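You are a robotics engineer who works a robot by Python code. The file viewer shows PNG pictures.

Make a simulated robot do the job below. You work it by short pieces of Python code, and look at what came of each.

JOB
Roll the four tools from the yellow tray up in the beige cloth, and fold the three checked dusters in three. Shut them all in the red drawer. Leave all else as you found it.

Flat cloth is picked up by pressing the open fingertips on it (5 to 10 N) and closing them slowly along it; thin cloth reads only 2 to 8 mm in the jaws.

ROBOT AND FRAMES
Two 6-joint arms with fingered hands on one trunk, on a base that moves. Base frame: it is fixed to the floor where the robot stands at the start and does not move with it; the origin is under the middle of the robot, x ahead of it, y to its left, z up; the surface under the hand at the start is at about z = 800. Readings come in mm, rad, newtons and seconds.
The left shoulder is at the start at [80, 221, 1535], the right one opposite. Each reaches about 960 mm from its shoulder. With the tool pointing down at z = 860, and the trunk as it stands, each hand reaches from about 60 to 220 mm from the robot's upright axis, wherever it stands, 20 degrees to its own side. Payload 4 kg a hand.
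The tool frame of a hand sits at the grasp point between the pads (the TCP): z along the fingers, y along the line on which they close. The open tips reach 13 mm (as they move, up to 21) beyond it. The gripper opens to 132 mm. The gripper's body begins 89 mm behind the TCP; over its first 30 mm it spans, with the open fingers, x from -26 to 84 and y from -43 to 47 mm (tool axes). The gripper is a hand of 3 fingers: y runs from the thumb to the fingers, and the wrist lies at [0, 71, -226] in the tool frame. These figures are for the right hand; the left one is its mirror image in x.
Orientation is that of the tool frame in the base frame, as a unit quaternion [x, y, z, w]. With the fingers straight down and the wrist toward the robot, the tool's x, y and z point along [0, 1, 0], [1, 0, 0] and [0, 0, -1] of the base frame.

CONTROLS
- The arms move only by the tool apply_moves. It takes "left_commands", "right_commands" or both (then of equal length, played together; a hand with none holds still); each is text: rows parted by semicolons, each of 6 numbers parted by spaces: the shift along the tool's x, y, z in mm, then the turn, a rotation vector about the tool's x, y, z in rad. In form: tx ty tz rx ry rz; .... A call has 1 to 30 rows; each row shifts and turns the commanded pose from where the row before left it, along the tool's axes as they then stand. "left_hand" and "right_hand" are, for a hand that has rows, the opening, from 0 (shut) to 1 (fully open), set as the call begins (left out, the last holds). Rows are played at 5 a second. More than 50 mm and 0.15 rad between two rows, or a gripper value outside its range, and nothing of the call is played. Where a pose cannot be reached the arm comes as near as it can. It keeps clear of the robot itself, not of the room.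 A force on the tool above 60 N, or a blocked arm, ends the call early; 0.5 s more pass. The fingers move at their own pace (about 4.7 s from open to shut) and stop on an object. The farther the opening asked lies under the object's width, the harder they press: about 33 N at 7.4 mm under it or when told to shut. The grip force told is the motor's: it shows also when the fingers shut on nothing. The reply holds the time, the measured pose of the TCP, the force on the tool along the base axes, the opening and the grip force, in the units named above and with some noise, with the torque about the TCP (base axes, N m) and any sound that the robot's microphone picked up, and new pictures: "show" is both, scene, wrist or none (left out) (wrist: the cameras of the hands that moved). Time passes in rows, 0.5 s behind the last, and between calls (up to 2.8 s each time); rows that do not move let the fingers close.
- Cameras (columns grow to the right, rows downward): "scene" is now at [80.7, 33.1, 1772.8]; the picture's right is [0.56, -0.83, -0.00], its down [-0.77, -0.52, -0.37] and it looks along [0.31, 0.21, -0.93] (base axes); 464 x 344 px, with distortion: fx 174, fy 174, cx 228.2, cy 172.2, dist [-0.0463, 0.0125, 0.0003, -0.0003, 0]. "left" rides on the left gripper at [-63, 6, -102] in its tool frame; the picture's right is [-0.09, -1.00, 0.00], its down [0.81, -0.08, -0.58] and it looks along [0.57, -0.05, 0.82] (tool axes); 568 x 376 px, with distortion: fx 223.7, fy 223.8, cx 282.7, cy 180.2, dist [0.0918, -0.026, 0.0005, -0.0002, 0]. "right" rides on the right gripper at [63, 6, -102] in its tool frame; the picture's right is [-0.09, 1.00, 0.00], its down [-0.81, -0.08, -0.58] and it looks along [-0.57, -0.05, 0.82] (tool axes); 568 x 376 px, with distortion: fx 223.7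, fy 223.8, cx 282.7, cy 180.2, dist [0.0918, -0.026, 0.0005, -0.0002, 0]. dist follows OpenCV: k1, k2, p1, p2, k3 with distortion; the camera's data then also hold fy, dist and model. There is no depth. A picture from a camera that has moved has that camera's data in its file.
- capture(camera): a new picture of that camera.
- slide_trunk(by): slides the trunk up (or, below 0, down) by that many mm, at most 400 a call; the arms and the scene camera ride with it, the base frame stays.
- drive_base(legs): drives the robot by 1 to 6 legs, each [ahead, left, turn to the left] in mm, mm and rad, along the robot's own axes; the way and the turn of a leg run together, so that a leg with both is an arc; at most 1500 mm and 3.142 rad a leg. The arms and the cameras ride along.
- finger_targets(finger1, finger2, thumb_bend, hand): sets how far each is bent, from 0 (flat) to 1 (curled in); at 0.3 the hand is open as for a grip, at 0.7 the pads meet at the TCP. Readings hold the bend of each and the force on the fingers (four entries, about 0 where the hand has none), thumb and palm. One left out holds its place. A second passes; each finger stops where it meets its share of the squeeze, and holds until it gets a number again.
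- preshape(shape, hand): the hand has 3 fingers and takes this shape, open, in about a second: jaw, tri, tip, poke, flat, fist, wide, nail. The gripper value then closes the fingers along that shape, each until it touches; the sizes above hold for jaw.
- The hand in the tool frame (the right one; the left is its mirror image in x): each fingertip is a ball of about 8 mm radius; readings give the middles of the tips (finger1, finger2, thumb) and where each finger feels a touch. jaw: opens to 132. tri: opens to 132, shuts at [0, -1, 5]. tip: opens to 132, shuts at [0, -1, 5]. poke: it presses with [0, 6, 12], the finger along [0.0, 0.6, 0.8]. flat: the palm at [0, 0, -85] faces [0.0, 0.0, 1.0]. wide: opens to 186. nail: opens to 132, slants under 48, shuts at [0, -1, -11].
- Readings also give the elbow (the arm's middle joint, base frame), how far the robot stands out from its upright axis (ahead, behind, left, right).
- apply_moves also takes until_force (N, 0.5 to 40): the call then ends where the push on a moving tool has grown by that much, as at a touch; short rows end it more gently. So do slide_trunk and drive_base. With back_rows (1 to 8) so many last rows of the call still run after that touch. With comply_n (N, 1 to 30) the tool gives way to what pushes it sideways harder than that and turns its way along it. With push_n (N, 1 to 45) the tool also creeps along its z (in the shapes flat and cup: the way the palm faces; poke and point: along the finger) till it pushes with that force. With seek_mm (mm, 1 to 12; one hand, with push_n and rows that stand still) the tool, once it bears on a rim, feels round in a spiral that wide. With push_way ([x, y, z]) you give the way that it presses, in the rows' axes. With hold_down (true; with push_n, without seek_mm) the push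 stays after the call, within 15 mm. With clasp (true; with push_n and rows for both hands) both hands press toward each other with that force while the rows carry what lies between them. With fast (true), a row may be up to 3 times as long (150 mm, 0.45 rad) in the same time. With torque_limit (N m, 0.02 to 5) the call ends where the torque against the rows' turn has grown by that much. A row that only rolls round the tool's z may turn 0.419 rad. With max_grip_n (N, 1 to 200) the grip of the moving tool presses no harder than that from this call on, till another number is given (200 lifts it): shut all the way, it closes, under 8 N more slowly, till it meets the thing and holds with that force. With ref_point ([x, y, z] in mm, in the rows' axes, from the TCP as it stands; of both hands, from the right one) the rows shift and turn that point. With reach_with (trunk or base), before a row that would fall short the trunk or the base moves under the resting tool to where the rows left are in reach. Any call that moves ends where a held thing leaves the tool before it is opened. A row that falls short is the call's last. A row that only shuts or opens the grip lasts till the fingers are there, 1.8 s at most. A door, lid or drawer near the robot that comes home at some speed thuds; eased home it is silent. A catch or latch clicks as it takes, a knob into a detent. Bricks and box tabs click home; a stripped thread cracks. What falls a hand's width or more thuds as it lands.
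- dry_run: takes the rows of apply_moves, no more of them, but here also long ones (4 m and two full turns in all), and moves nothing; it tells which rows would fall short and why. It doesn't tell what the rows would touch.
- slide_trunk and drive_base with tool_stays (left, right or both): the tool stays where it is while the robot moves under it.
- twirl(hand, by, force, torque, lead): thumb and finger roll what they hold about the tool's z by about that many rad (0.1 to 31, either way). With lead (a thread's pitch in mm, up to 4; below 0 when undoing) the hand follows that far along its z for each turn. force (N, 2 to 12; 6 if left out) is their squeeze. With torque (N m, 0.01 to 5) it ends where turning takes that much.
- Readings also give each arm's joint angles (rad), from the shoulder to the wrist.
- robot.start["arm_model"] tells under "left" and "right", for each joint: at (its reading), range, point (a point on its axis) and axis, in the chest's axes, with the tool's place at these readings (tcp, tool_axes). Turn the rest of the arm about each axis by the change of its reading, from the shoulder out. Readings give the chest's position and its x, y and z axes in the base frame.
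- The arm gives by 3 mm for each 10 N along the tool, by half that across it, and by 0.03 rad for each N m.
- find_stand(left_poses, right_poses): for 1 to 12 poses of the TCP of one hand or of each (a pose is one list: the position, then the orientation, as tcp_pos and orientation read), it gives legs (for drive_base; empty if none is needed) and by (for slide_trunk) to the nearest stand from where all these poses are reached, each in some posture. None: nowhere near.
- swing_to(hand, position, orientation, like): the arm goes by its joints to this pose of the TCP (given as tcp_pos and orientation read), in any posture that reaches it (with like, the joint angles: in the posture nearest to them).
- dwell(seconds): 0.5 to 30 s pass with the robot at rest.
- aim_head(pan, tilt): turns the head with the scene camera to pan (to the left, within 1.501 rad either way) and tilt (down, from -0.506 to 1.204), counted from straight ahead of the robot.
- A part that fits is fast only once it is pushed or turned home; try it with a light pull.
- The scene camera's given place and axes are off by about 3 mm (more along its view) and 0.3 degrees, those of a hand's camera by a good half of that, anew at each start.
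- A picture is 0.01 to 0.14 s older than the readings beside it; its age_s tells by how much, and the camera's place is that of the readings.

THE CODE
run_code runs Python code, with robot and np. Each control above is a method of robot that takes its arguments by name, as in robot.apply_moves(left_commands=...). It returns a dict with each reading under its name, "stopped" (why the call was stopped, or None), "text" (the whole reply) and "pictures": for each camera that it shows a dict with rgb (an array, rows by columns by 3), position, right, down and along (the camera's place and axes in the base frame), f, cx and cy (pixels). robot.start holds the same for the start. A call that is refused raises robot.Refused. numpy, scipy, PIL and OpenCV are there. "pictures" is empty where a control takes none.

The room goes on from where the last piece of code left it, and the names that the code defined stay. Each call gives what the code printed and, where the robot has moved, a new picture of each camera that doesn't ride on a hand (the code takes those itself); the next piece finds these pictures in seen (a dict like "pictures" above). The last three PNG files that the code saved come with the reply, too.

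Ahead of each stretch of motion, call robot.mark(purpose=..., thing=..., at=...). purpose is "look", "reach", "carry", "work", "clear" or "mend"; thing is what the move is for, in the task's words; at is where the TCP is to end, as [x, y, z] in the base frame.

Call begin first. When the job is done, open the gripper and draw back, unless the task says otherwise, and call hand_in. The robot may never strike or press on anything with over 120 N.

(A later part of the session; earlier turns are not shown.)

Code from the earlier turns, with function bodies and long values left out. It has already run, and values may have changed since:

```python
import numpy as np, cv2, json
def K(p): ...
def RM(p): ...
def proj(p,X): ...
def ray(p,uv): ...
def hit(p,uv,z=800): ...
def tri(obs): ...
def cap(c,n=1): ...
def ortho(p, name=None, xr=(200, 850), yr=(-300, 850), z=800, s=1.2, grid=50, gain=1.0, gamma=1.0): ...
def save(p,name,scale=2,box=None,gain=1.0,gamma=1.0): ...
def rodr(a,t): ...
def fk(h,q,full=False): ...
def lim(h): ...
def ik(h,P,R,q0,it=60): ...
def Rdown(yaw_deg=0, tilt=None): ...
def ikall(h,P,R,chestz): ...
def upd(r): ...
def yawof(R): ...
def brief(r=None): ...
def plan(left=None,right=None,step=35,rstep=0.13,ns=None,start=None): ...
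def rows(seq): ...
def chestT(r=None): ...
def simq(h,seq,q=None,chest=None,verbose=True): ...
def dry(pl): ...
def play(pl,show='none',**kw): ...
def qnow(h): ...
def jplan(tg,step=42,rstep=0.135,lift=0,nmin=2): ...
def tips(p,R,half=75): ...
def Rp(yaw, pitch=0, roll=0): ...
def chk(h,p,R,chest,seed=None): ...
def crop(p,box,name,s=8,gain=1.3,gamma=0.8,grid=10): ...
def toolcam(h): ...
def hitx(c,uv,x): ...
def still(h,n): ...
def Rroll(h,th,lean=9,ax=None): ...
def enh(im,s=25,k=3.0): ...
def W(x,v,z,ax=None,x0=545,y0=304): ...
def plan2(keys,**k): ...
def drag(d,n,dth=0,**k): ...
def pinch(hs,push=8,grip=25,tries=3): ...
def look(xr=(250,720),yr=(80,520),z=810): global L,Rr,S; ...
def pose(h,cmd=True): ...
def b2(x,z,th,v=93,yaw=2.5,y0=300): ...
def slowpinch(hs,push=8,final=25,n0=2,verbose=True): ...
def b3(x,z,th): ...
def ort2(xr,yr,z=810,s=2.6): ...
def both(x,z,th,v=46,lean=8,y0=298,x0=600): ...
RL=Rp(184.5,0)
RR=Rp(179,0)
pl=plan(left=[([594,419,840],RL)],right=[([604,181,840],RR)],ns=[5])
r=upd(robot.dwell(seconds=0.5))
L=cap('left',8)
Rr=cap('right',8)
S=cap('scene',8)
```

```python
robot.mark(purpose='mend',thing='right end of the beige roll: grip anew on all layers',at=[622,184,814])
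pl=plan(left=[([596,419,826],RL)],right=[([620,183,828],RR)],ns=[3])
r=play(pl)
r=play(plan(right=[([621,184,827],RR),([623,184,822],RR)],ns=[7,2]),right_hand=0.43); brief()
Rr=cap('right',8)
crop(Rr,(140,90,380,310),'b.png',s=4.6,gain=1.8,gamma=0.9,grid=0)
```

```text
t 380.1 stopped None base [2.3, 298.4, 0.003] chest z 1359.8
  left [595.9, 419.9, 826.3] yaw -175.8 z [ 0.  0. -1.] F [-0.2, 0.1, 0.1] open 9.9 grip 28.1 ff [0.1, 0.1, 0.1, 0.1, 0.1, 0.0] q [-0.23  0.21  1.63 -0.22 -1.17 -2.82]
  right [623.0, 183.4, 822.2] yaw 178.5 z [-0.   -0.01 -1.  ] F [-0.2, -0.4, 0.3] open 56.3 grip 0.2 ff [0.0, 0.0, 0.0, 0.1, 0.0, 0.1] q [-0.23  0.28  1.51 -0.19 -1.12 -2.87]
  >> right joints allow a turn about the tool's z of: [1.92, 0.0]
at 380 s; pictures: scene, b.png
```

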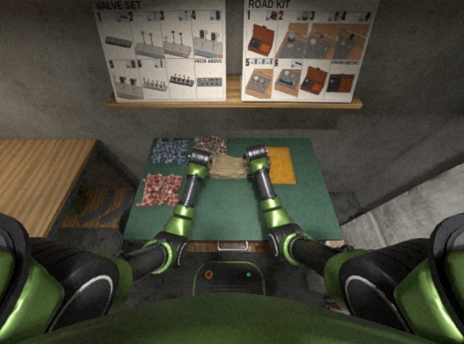

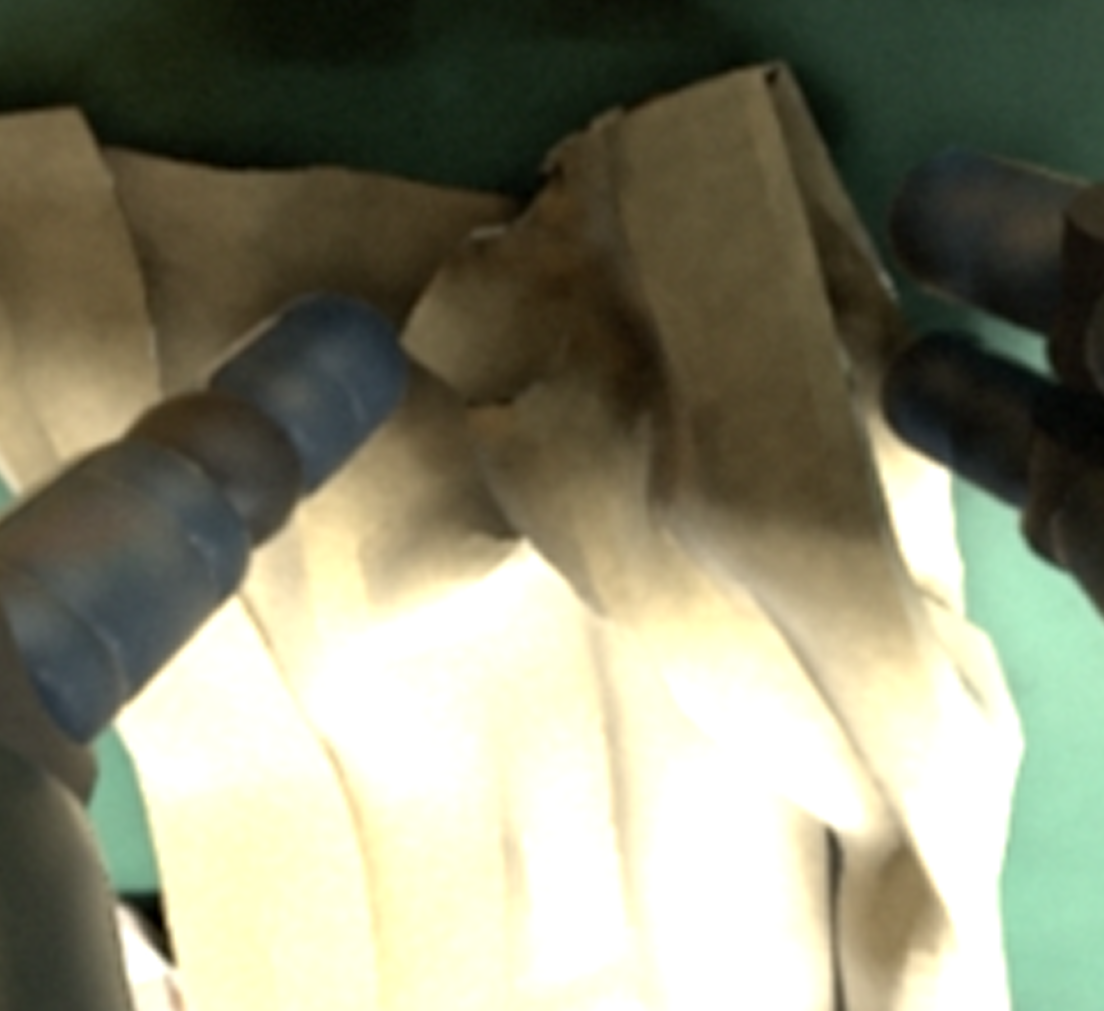

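```python
r=play(plan(right=[([623,183,817],Rp(179,-1.5))],ns=[2]))
r=slowpinch(['right'],push=9,final=30)
r=play(still(['right'],3),max_grip_n=30,right_hand=0)
print(r['right_fingertips'])
Rr0=cap('right',8)
robot.mark(purpose='carry',thing='beige roll by its ends',at=[620,183,842])
pl=plan(left=[([598,420,842],RL)],right=[([620,183,842],RR)],ns=[5])
r=play(pl); r=upd(robot.dwell(seconds=0.5)); brief()
print(r['left_fingertips'],r['right_fingertips'])
Rr=cap('right',8)
crop(Rr0,(170,90,380,260),'a.png',s=5,gain=1.9,gamma=0.9,grid=0)
crop(Rr,(170,90,380,260),'b.png',s=5,gain=1.7,gamma=0.9,grid=0)
```

```text
slow 0  [(17.4, 6.6, 8.5)]
  firm  [(11.9, 29.8, 3.7)]
[[11.5, -0.3, 4.5], [-11.3, 3.6, 1.2], [0.4, -12.7, 1.8]]
t 392.1 stopped None base [2.2, 298.4, 0.003] chest z 1359.7
  left [598.2, 419.4, 840.5] yaw -175.4 z [-0. -0. -1.] F [-0.3, -1.7, -3.0] open 9.9 grip 28.0 ff [0.1, 0.0, 0.1, 0.1, 0.1, 0.1] q [-0.23  0.22  1.65 -0.21 -1.21 -2.82]
  right [619.8, 183.2, 841.0] yaw 179.0 z [-0.  0. -1.] F [-0.2, 1.3, -3.4] open 7.0 grip 29.9 ff [0.0, 0.0, 0.0, 0.0, 0.0, 0.0] q [-0.23  0.28  1.58 -0.17 -1.18 -2.89]
[[-11.9, -7.1, 1.0], [11.4, -7.6, 1.9], [-0.2, -20.2, 0.3]] [[11.5, -0.3, 4.5], [-12.1, 2.2, 0.6], [0.4, -12.7, 1.8]]
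at 393 s; pictures: scene, a.png, b.png
```

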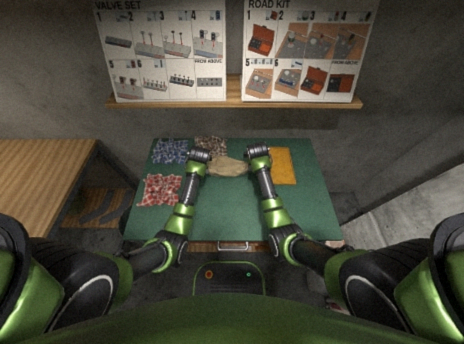

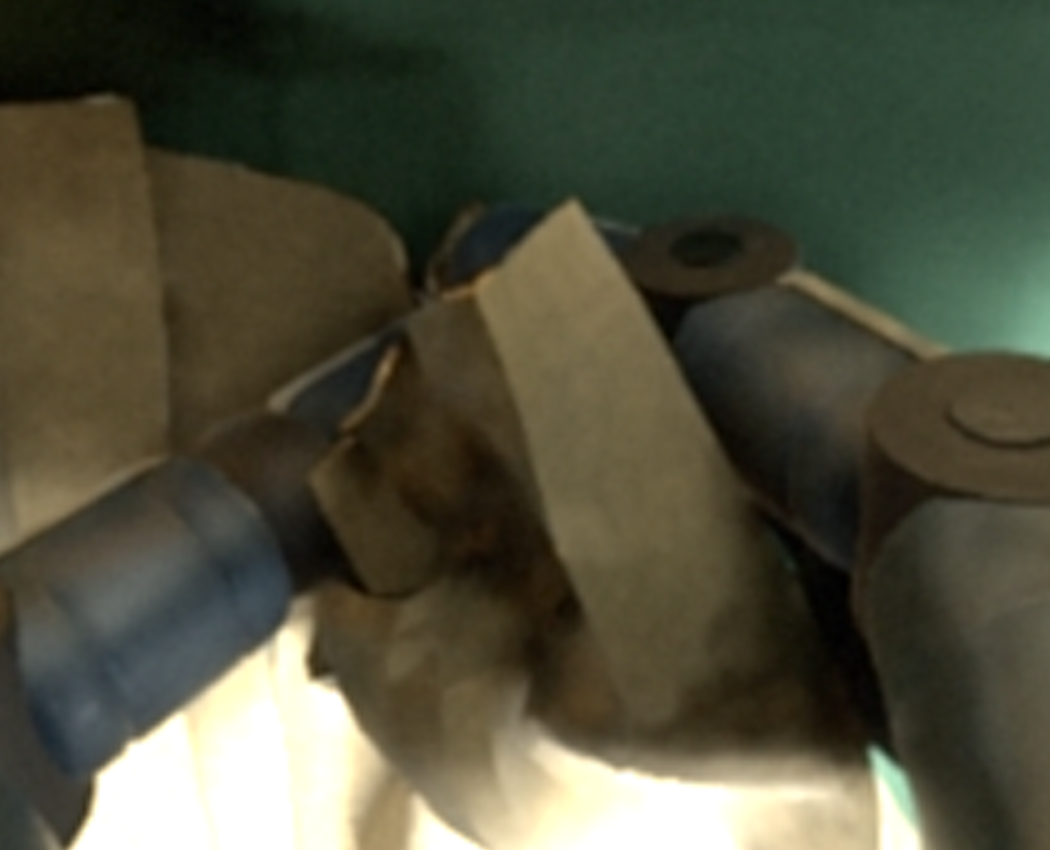

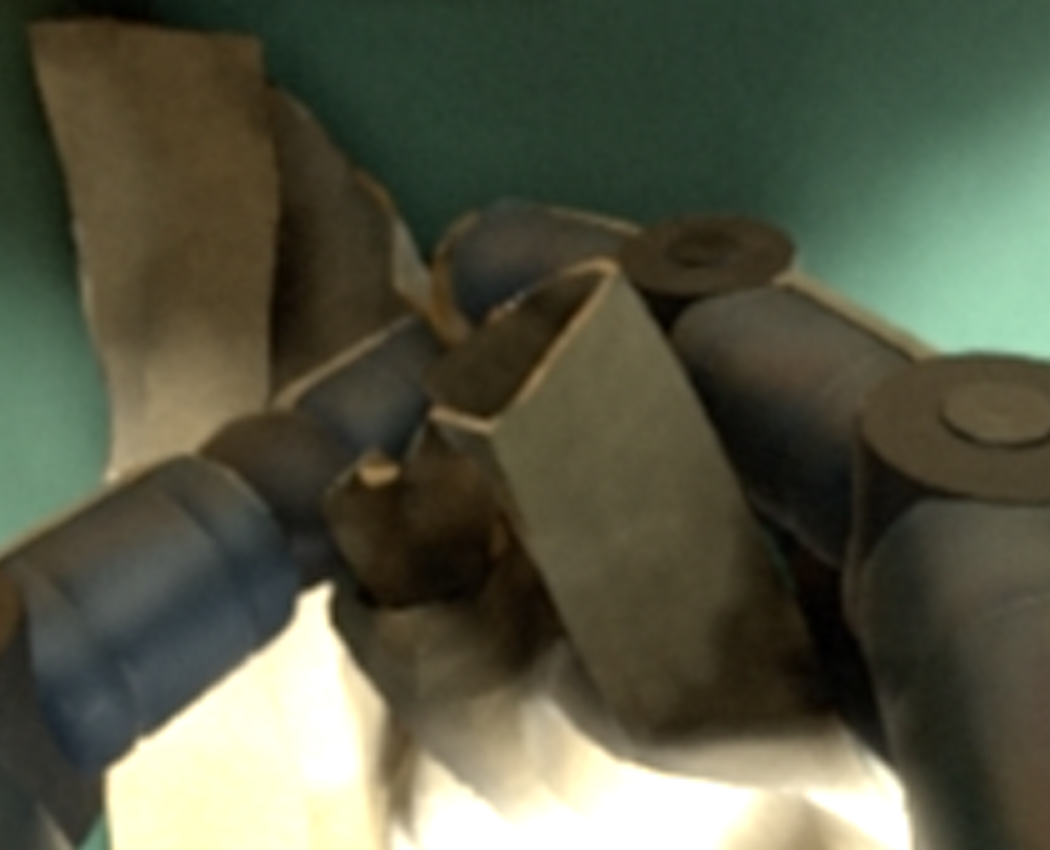

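```python
robot.mark(purpose='carry',thing='beige roll',at=[440,300,868])
pl=plan(left=[([590,420,858],RL),([432,420,868],RL)],right=[([608,183,858],RR),([440,183,868],RR)],step=[8,20])
for h in pl: simq(h,pl[h])
r=play(pl); brief()
print(r['left_fingertips'],r['right_fingertips'])
look(xr=(300,820),yr=(60,560),z=815)
```

```text
left rows 12 worst err 0.0 min margin 0.17 end q [-0.35 -0.17  2.18 -0.28 -1.36 -2.74]
right rows 12 worst err 0.1 min margin 0.11 end q [-0.36 -0.15  2.16 -0.25 -1.35 -2.79]
t 395.7 stopped None base [2.2, 298.4, 0.003] chest z 1359.7
  left [431.6, 419.7, 866.9] yaw -175.4 z [ 0.  0. -1.] F [0.2, -1.5, -3.3] open 9.9 grip 27.9 ff [0.0, 0.0, 0.0, 0.0, 0.0, 0.0] q [-0.36 -0.18  2.18 -0.29 -1.36 -2.74]
  right [438.8, 184.2, 867.3] yaw 178.5 z [ 0.01  0.   -1.  ] F [0.2, 1.6, -2.8] open 7.0 grip 30.1 ff [0.0, 0.0, 0.1, 0.0, 0.0, 0.0] q [-0.36 -0.16  2.16 -0.26 -1.34 -2.78]
  >> left joints allow a turn about the tool's z of: [0.175, -1.222]
  >> right joints allow a turn about the tool's z of: [1.222, -0.175]
[[-11.9, -7.1, 1.0], [11.4, -7.6, 1.9], [-0.2, -20.2, 0.3]] [[11.5, -0.3, 4.5], [-12.1, 2.2, 0.6], [0.4, -12.7, 1.8]]
at 396 s; pictures: scene, lr.png, o2.png
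```

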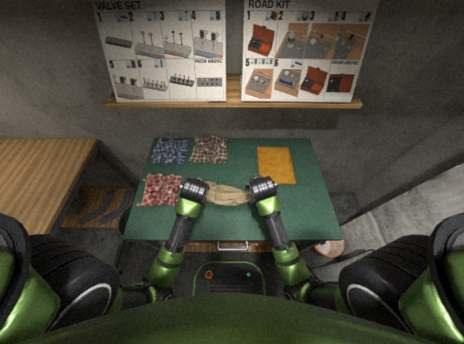

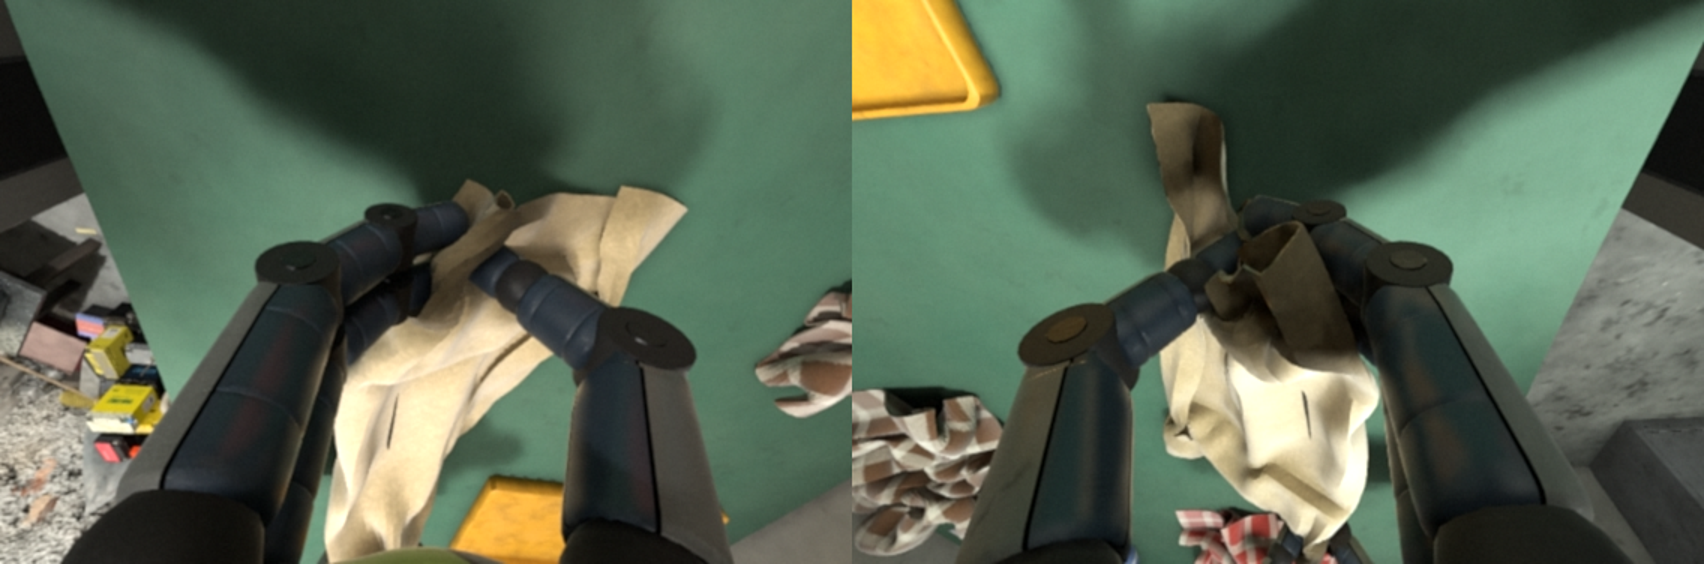

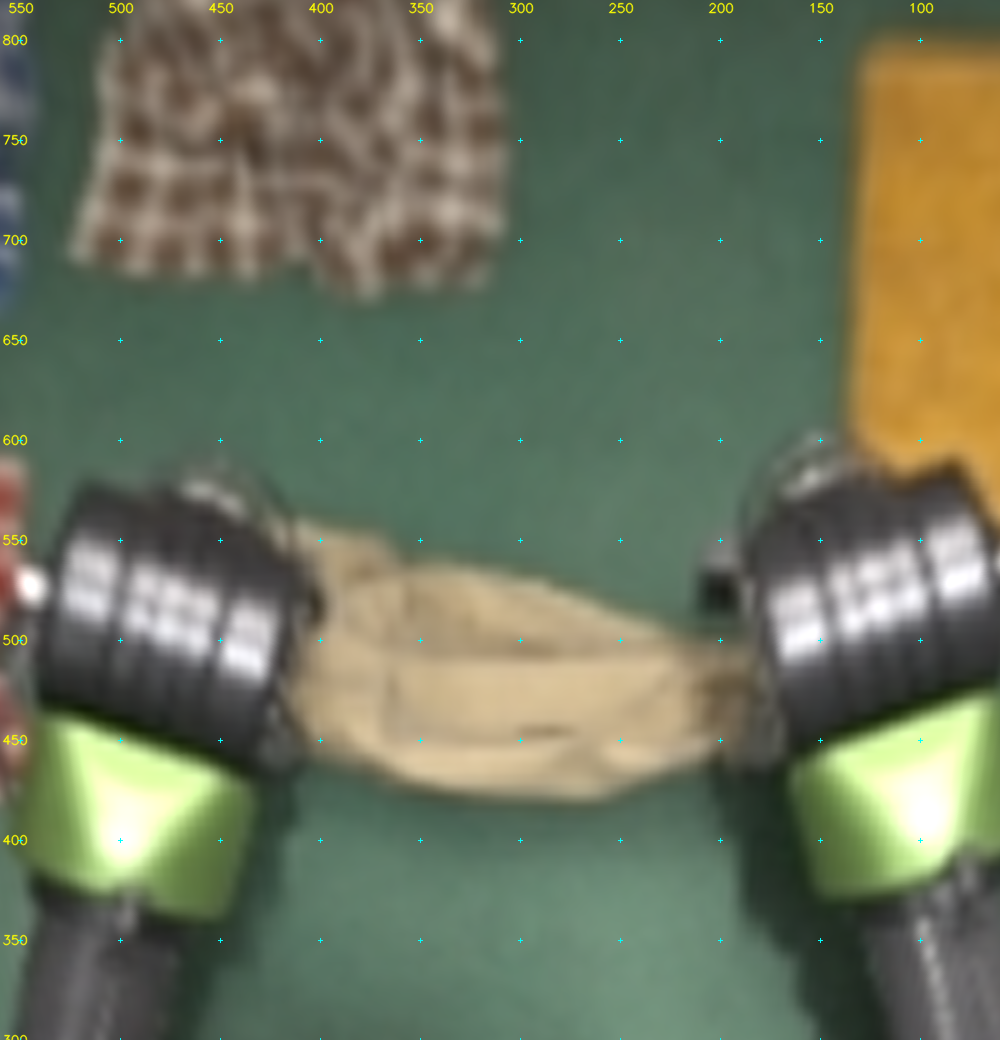

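```python
robot.mark(purpose='carry',thing='beige roll',at=[345,10,965])
pl=plan(left=[([415,420,965],RL)],right=[([423,183,965],RR)],step=18)
for h in pl: simq(h,pl[h])
r=play(pl); brief()
if r['left_ft_force'][2]<-1.5 and r['right_ft_force'][2]<-1.5:
    r=upd(robot.drive_base(legs=[[-80,-285,0]])); brief()
look(xr=(220,720),yr=(-260,300),z=815)
```

```text
left rows 6 worst err 0.0 min margin 0.17 end q [-0.37 -0.07  2.4  -0.28 -1.68 -2.82]
right rows 6 worst err 0.0 min margin 0.14 end q [-0.38 -0.05  2.37 -0.25 -1.67 -2.86]
t 397.7 stopped None base [2.3, 298.4, 0.003] chest z 1359.7
  left [415.7, 420.3, 963.5] yaw -175.5 z [ 0.  0. -1.] F [-0.2, -2.0, -3.0] open 9.9 grip 28.2 ff [0.0, 0.1, 0.0, 0.0, 0.0, 0.0] q [-0.38 -0.08  2.41 -0.3  -1.67 -2.81]
  right [423.9, 183.3, 962.7] yaw 179.1 z [-0.01  0.   -1.  ] F [-0.3, 1.6, -3.4] open 7.0 grip 29.8 ff [0.0, 0.1, 0.0, 0.0, 0.0, 0.1] q [-0.38 -0.06  2.38 -0.25 -1.66 -2.86]
  >> left joints allow a turn about the tool's z of: [0.175, -0.698]
  >> right joints allow a turn about the tool's z of: [0.873, -0.175]
t 407.3 stopped stopped in leg 1: the robot was blocked (the scanner: something stands in the base's way); the commanded pose is now the measured one base [-36.8, 164.8, 0.005] chest z 1359.7
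  left [378.6, 284.8, 962.6] yaw -175.5 z [-0.  0. -1.] F [-0.5, -1.8, -3.1] open 9.9 grip 28.4 ff [0.0, 0.0, 0.1, 0.0, 0.0, 0.1] q [-0.38 -0.08  2.4  -0.29 -1.67 -2.81]
  right [385.8, 48.9, 963.0] yaw 179.1 z [-0.01  0.   -1.  ] F [0.0, 1.4, -3.2] open 7.0 grip 29.7 ff [0.1, 0.0, 0.0, 0.0, 0.1, 0.0] q [-0.38 -0.05  2.38 -0.25 -1.67 -2.86]
  >> stops so far: 1
  >> stopped in leg 1: the robot was blocked (the scanner: something stands in the base's way); the commanded pose is now the measured one
at 409 s; pictures: scene, lr.png, o2.png
```

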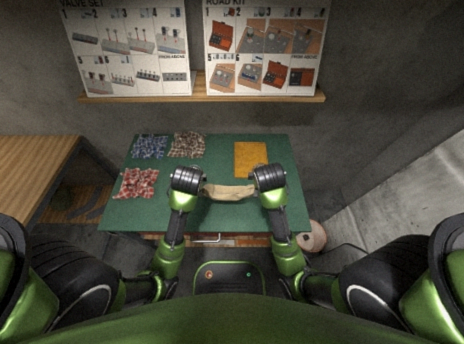

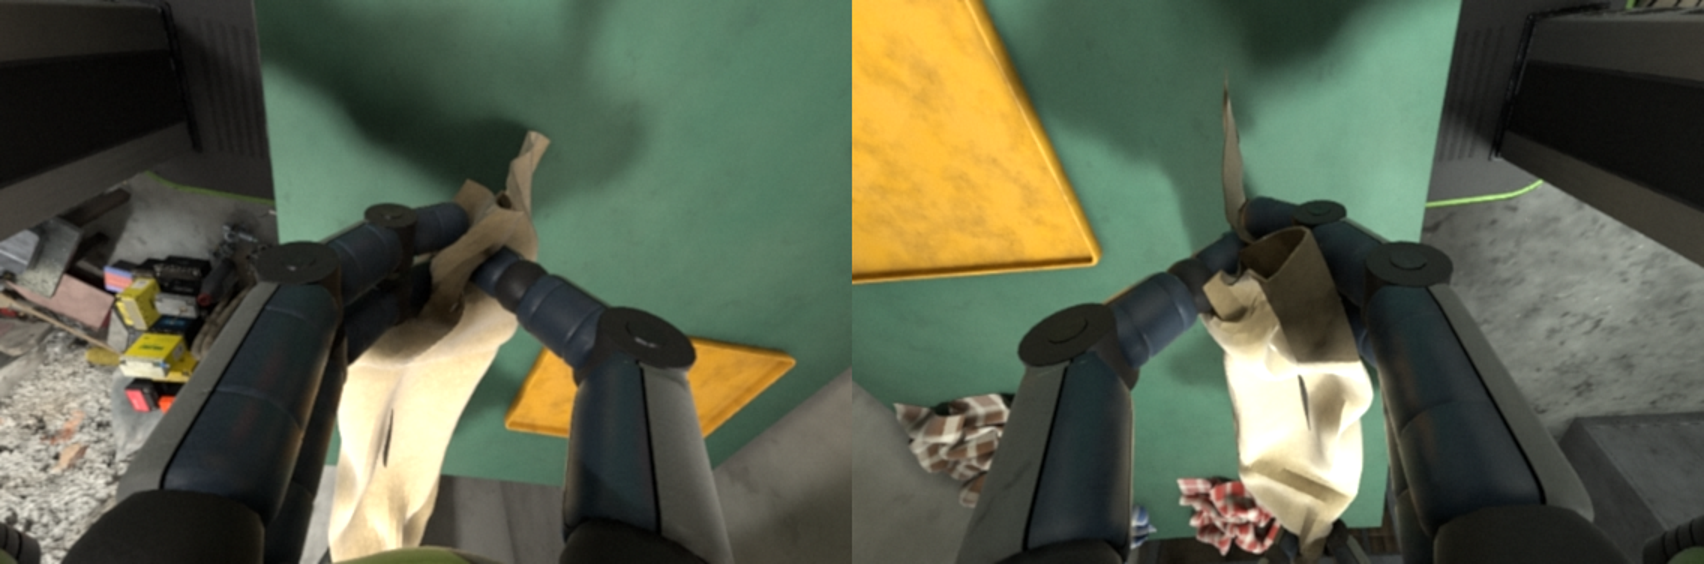

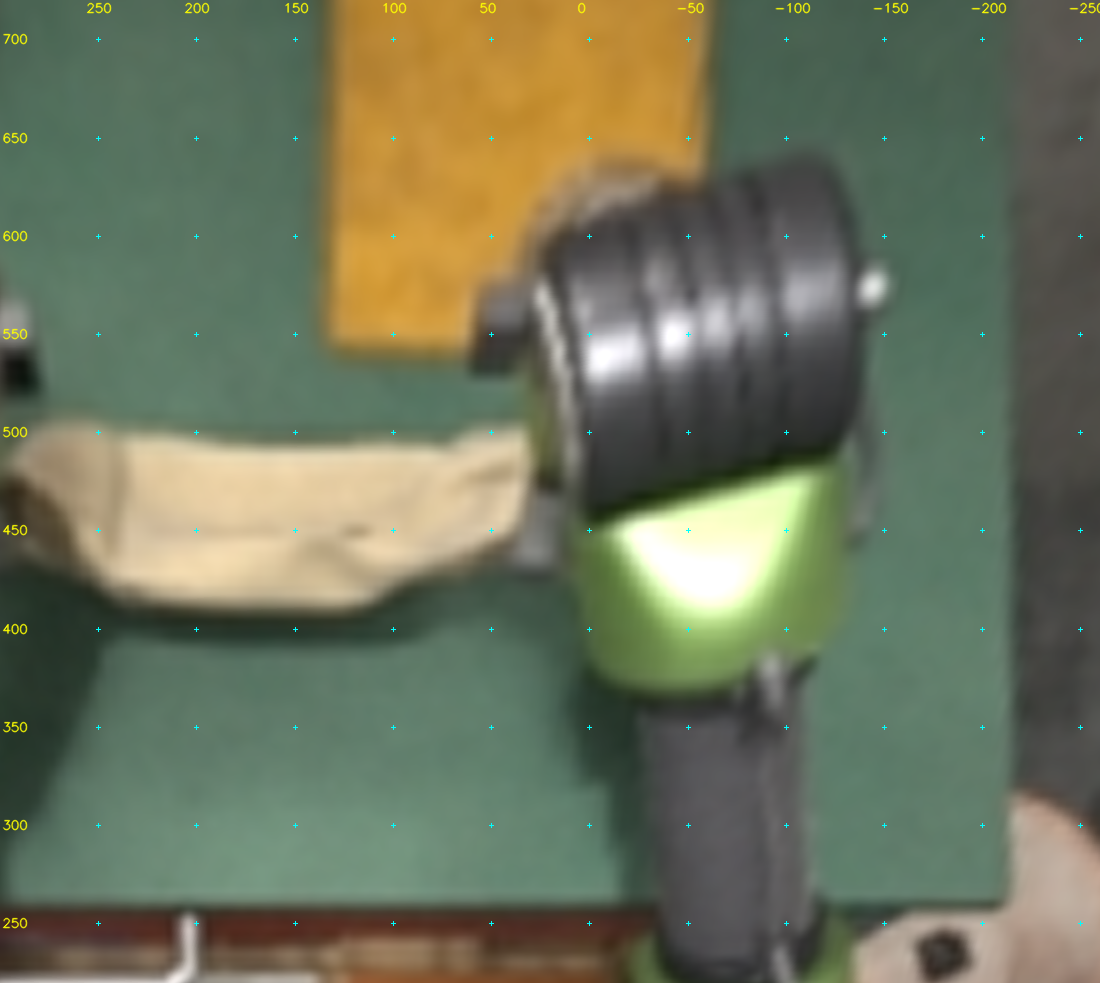

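```python
robot.mark(purpose='look',thing='floor round the base',at=[385,49,963])
S0=cap('scene',4)
r=upd(robot.aim_head(pan=-1.5,tilt=1.1)); S1=cap('scene',6)
save(S0,'a.png',2.5,gain=1.4,gamma=0.75); save(S1,'b.png',2.5,gain=1.4,gamma=0.75)
print(r['stands out'])
```

```text
[480.0, 290.0, 310.0, 310.0]
at 416 s; pictures: scene, a.png, b.png
```

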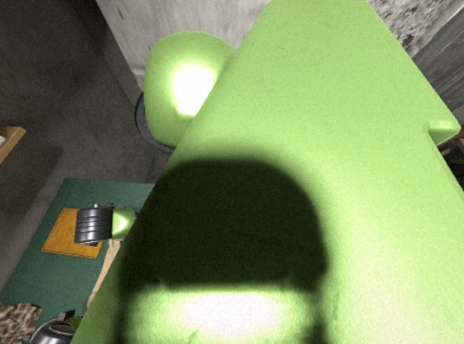

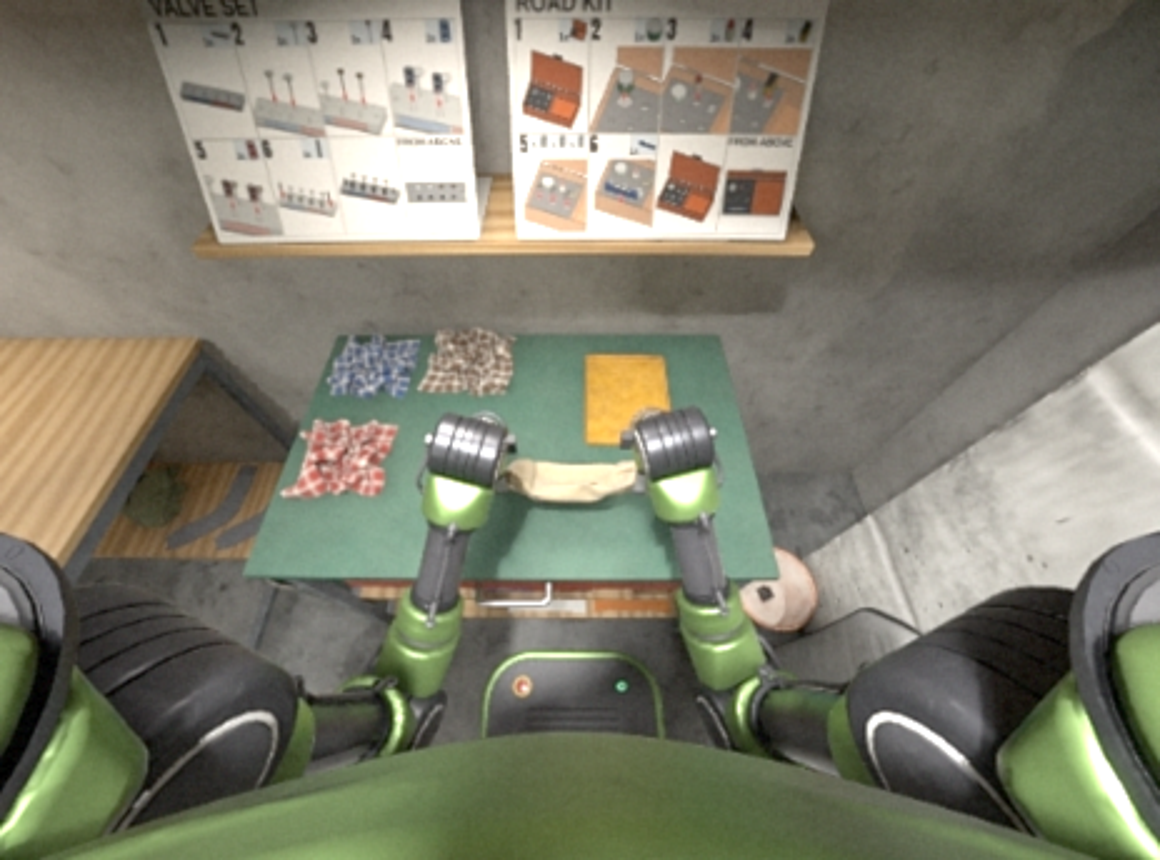

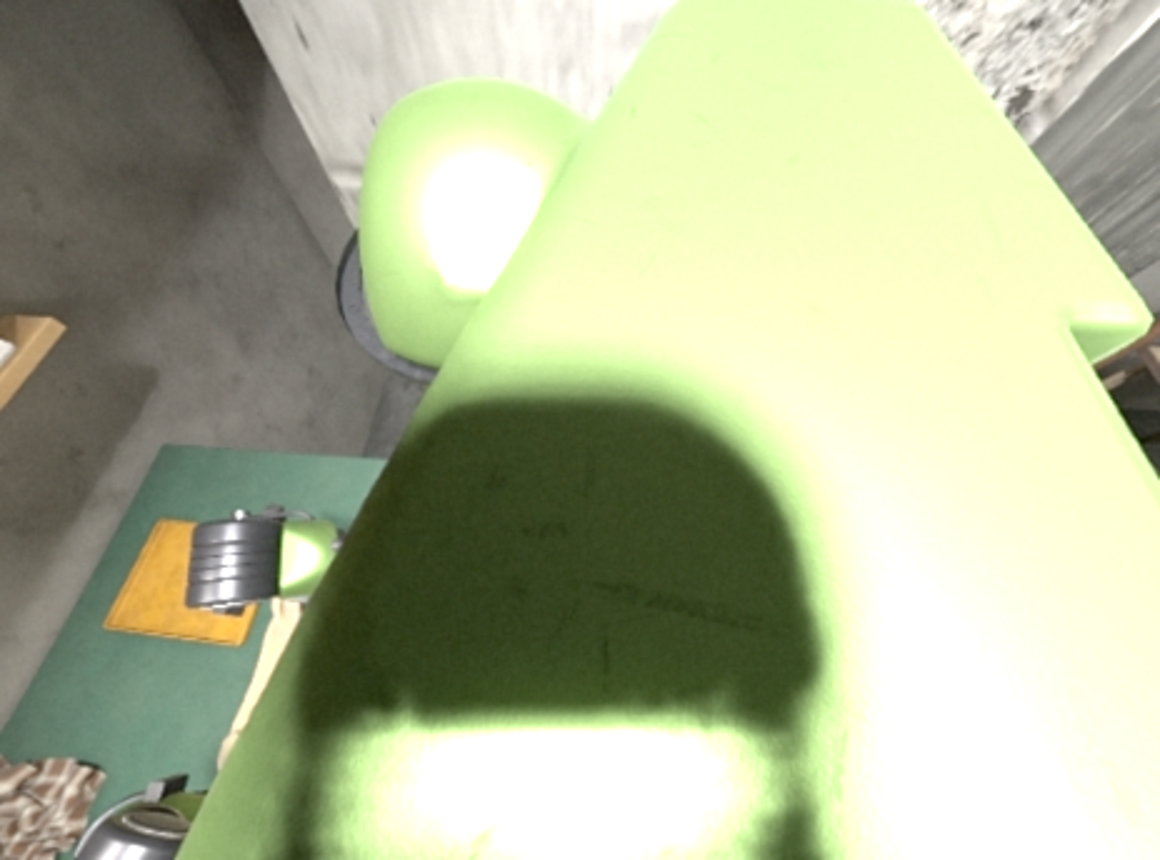

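```python
r=upd(robot.aim_head(pan=0,tilt=1.0))
L=cap('left',10); Rr=cap('right',10)
crop(L,(0,40,220,376),'a.png',s=3.4,gain=1.5,gamma=0.75,grid=40)
crop(Rr,(360,0,568,376),'b.png',s=3.0,gain=1.5,gamma=0.75,grid=40)
ortho(L,'o.png',xr=(-600,500),yr=(-900,400),z=0,s=0.8,grid=100,gain=1.5,gamma=0.75);
```

```text
at 421 s; pictures: scene, a.png, b.png, o.png
```

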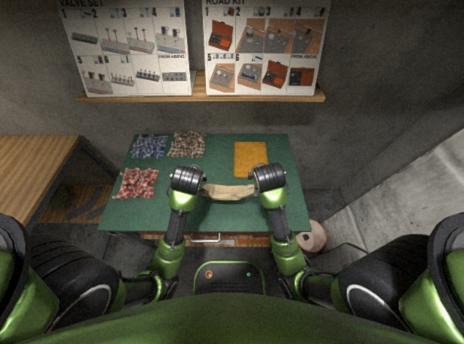

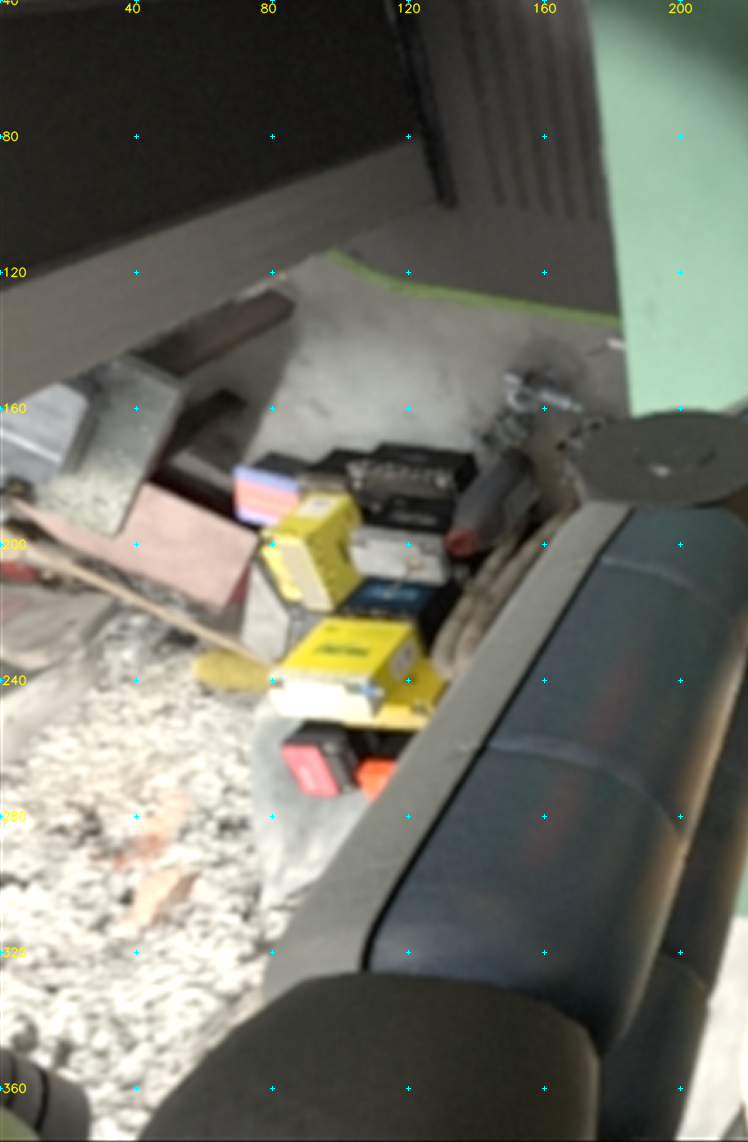

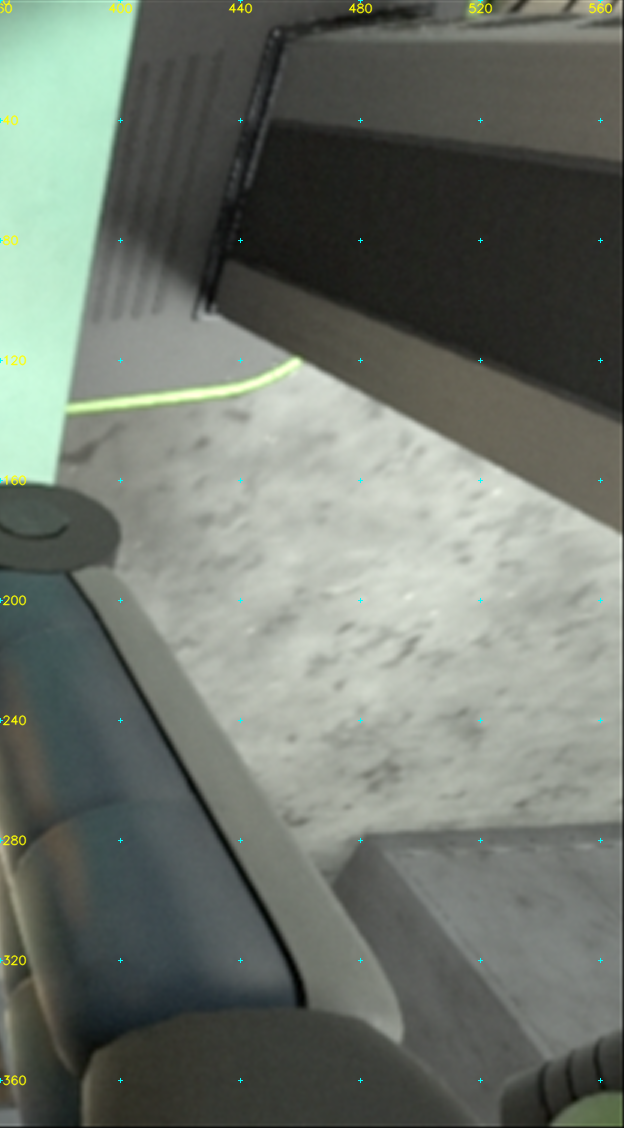

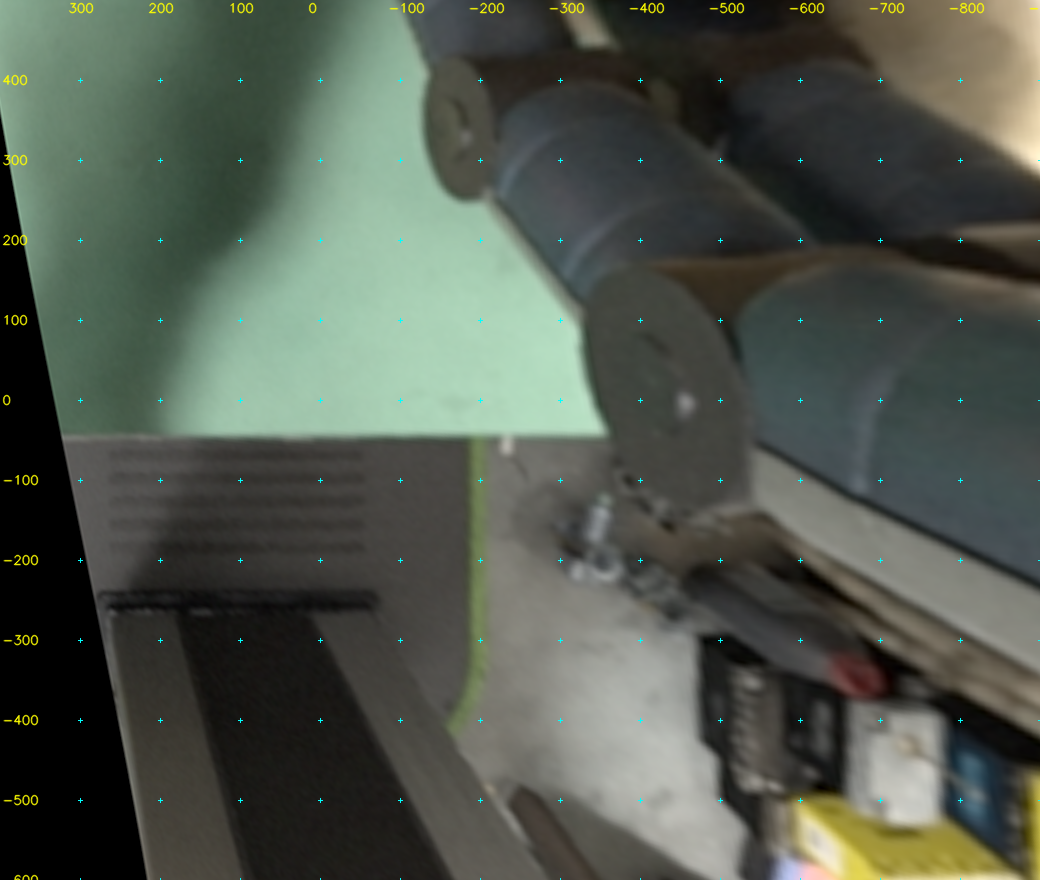

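```python
robot.mark(purpose='work',thing='beige roll: lay it on its own tail',at=[460,90,822])
def ends(X,z,yc,th=0,yl=186,yr=174): return {'left':([X-14,yc+118.5,z],Rp(yl,th)),'right':([X-6,yc-118.5,z],Rp(yr,th))}
pl=plan2([ends(335,955,90),ends(395,890,90,5),ends(455,856,90,12),ends(466,845,90,14)],step=[22,16,14,8])
for h in pl: simq(h,pl[h])
dry(pl)
```

```text
left rows 18 worst err 0.3 min margin 0.15 end q [-0.56 -0.1   1.96 -0.57 -1.11 -2.41]
right rows 18 worst err 0.3 min margin 0.02 end q [-0.13 -0.21  2.07 -0.21 -0.94 -2.86]
every row is in reach
left fingertips at the last pose, as now bent (base frame): [[457.0, 221.0, 845.0], [460.0, 197.0, 844.0], [471.0, 210.0, 848.0]]
right fingertips at the last pose, as now bent (base frame): [[460.0, -40.0, 839.0], [459.0, -16.0, 842.0], [472.0, -29.0, 845.0]]
at 421 s; pictures: scene
```

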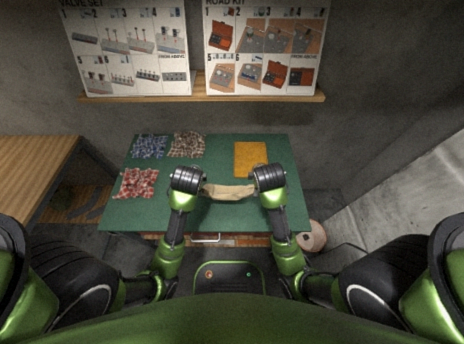

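```python
r=play(pl); brief()
look(xr=(260,620),yr=(-130,310),z=805)
```

```text
t 425.2 stopped None base [-36.7, 164.8, 0.005] chest z 1359.7
  left [451.3, 208.0, 843.9] yaw -174.0 z [ 0.24  0.   -0.97] F [-0.1, -2.5, -3.1] open 9.6 grip 28.4 ff [0.0, 0.0, 0.1, 0.1, 0.0, 0.0] q [-0.57 -0.1   1.97 -0.58 -1.11 -2.41]
  right [459.6, -28.6, 843.6] yaw 173.8 z [ 0.24 -0.   -0.97] F [-0.8, 2.0, -3.3] open 7.0 grip 30.1 ff [0.1, 0.0, 0.0, 0.1, 0.0, 0.0] q [-0.13 -0.21  2.08 -0.21 -0.94 -2.86]
  >> left joints allow a turn about the tool's z of: [0.349, -1.396]
  >> right joints allow a turn about the tool's z of: [1.745, 0.0]
  >> stops so far: 1
at 438 s; pictures: scene, lr.png, o2.png
```

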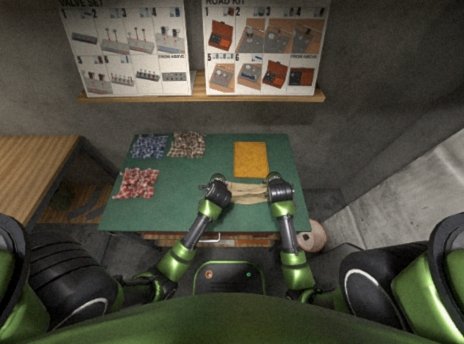

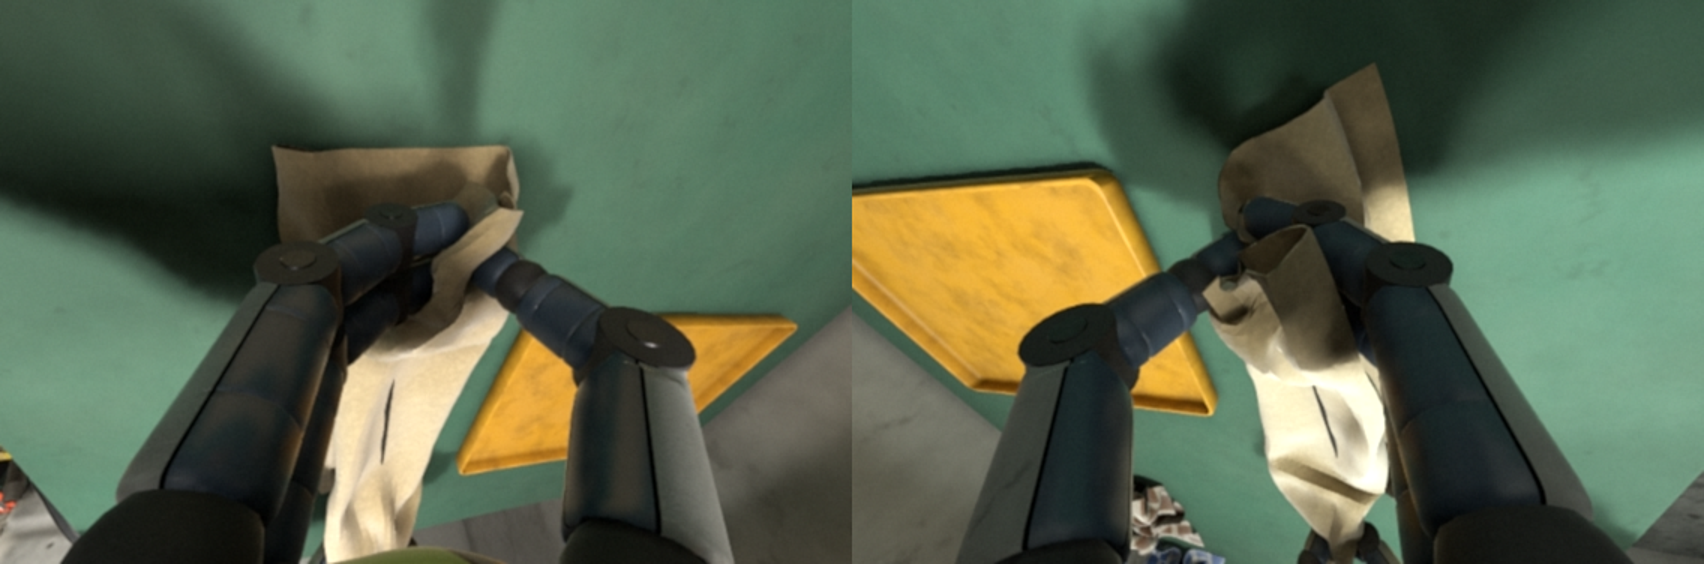

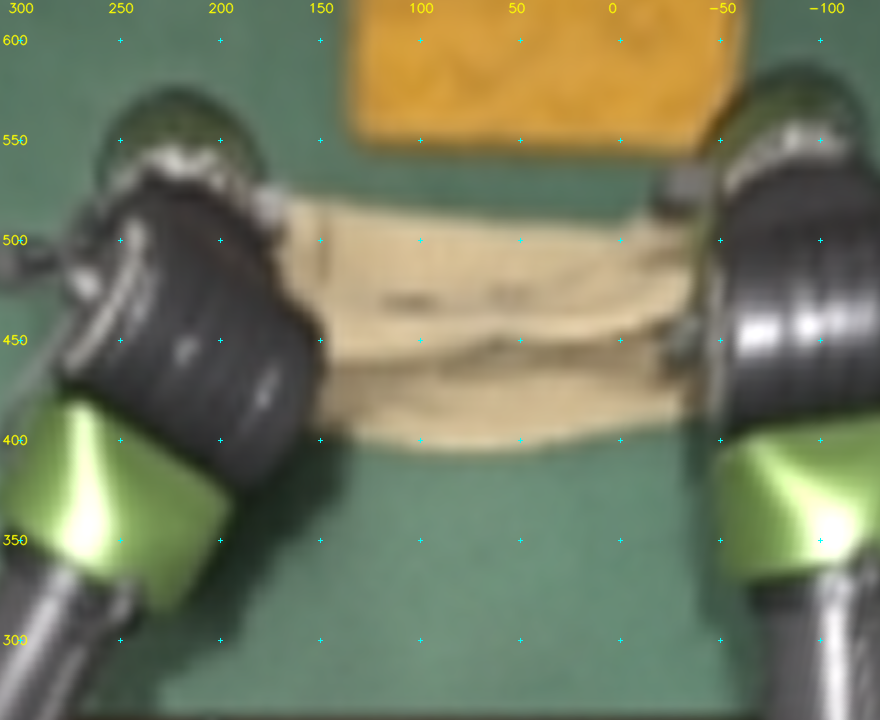

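```python
pl=plan2([ends(476,832,90,16),ends(474,822,90,18)],ns=[2,3])
r=play(pl); r=upd(robot.dwell(seconds=0.5)); brief()
if r['left_ft_force'][2]>-1.5 and r['right_ft_force'][2]>-1.5:
    robot.mark(purpose='clear',thing='beige roll',at=[462,228,880])
    pl=plan2([ends(474,826,90,16)],ns=[8])
    r=play(pl,left_hand=0.42,right_hand=0.42); brief()
look(xr=(260,620),yr=(-130,310),z=812)
```

```text
t 443.3 stopped None base [-36.7, 164.8, 0.005] chest z 1359.8
  left [460.2, 208.0, 821.7] yaw -173.4 z [ 0.31 -0.   -0.95] F [0.1, -0.8, -0.7] open 9.6 grip 27.4 ff [0.1, 0.1, 0.0, 0.0, 0.1, 0.1] q [-0.58 -0.12  1.9  -0.67 -0.99 -2.3 ]
  right [468.2, -27.9, 821.9] yaw 173.8 z [ 0.31  0.   -0.95] F [-0.7, 0.4, -0.4] open 7.0 grip 30.3 ff [0.0, 0.0, 0.0, 0.0, 0.0, 0.0] q [-0.13 -0.24  2.   -0.26 -0.78 -2.81]
  >> stops so far: 1
t 446.2 stopped None base [-36.8, 164.8, 0.005] chest z 1359.8
  left [459.7, 209.0, 826.0] yaw -174.0 z [ 0.28 -0.   -0.96] F [-0.1, -0.3, -0.6] open 55.7 grip 0.0 ff [0.0, 0.0, 0.0, 0.0, 0.1, 0.0] q [-0.56 -0.11  1.91 -0.62 -1.02 -2.35]
  right [467.4, -28.5, 825.6] yaw 173.8 z [ 0.28 -0.   -0.96] F [-1.6, 0.1, 2.6] open 56.0 grip 0.0 ff [0.0, 0.0, 0.1, 0.1, 0.0, 0.0] q [-0.13 -0.22  2.01 -0.23 -0.84 -2.84]
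  >> left joints allow a turn about the tool's z of: [0.349, -1.571]
  >> right joints allow a turn about the tool's z of: [1.92, 0.0]
  >> stops so far: 1
at 446 s; pictures: scene, lr.png, o2.png
```

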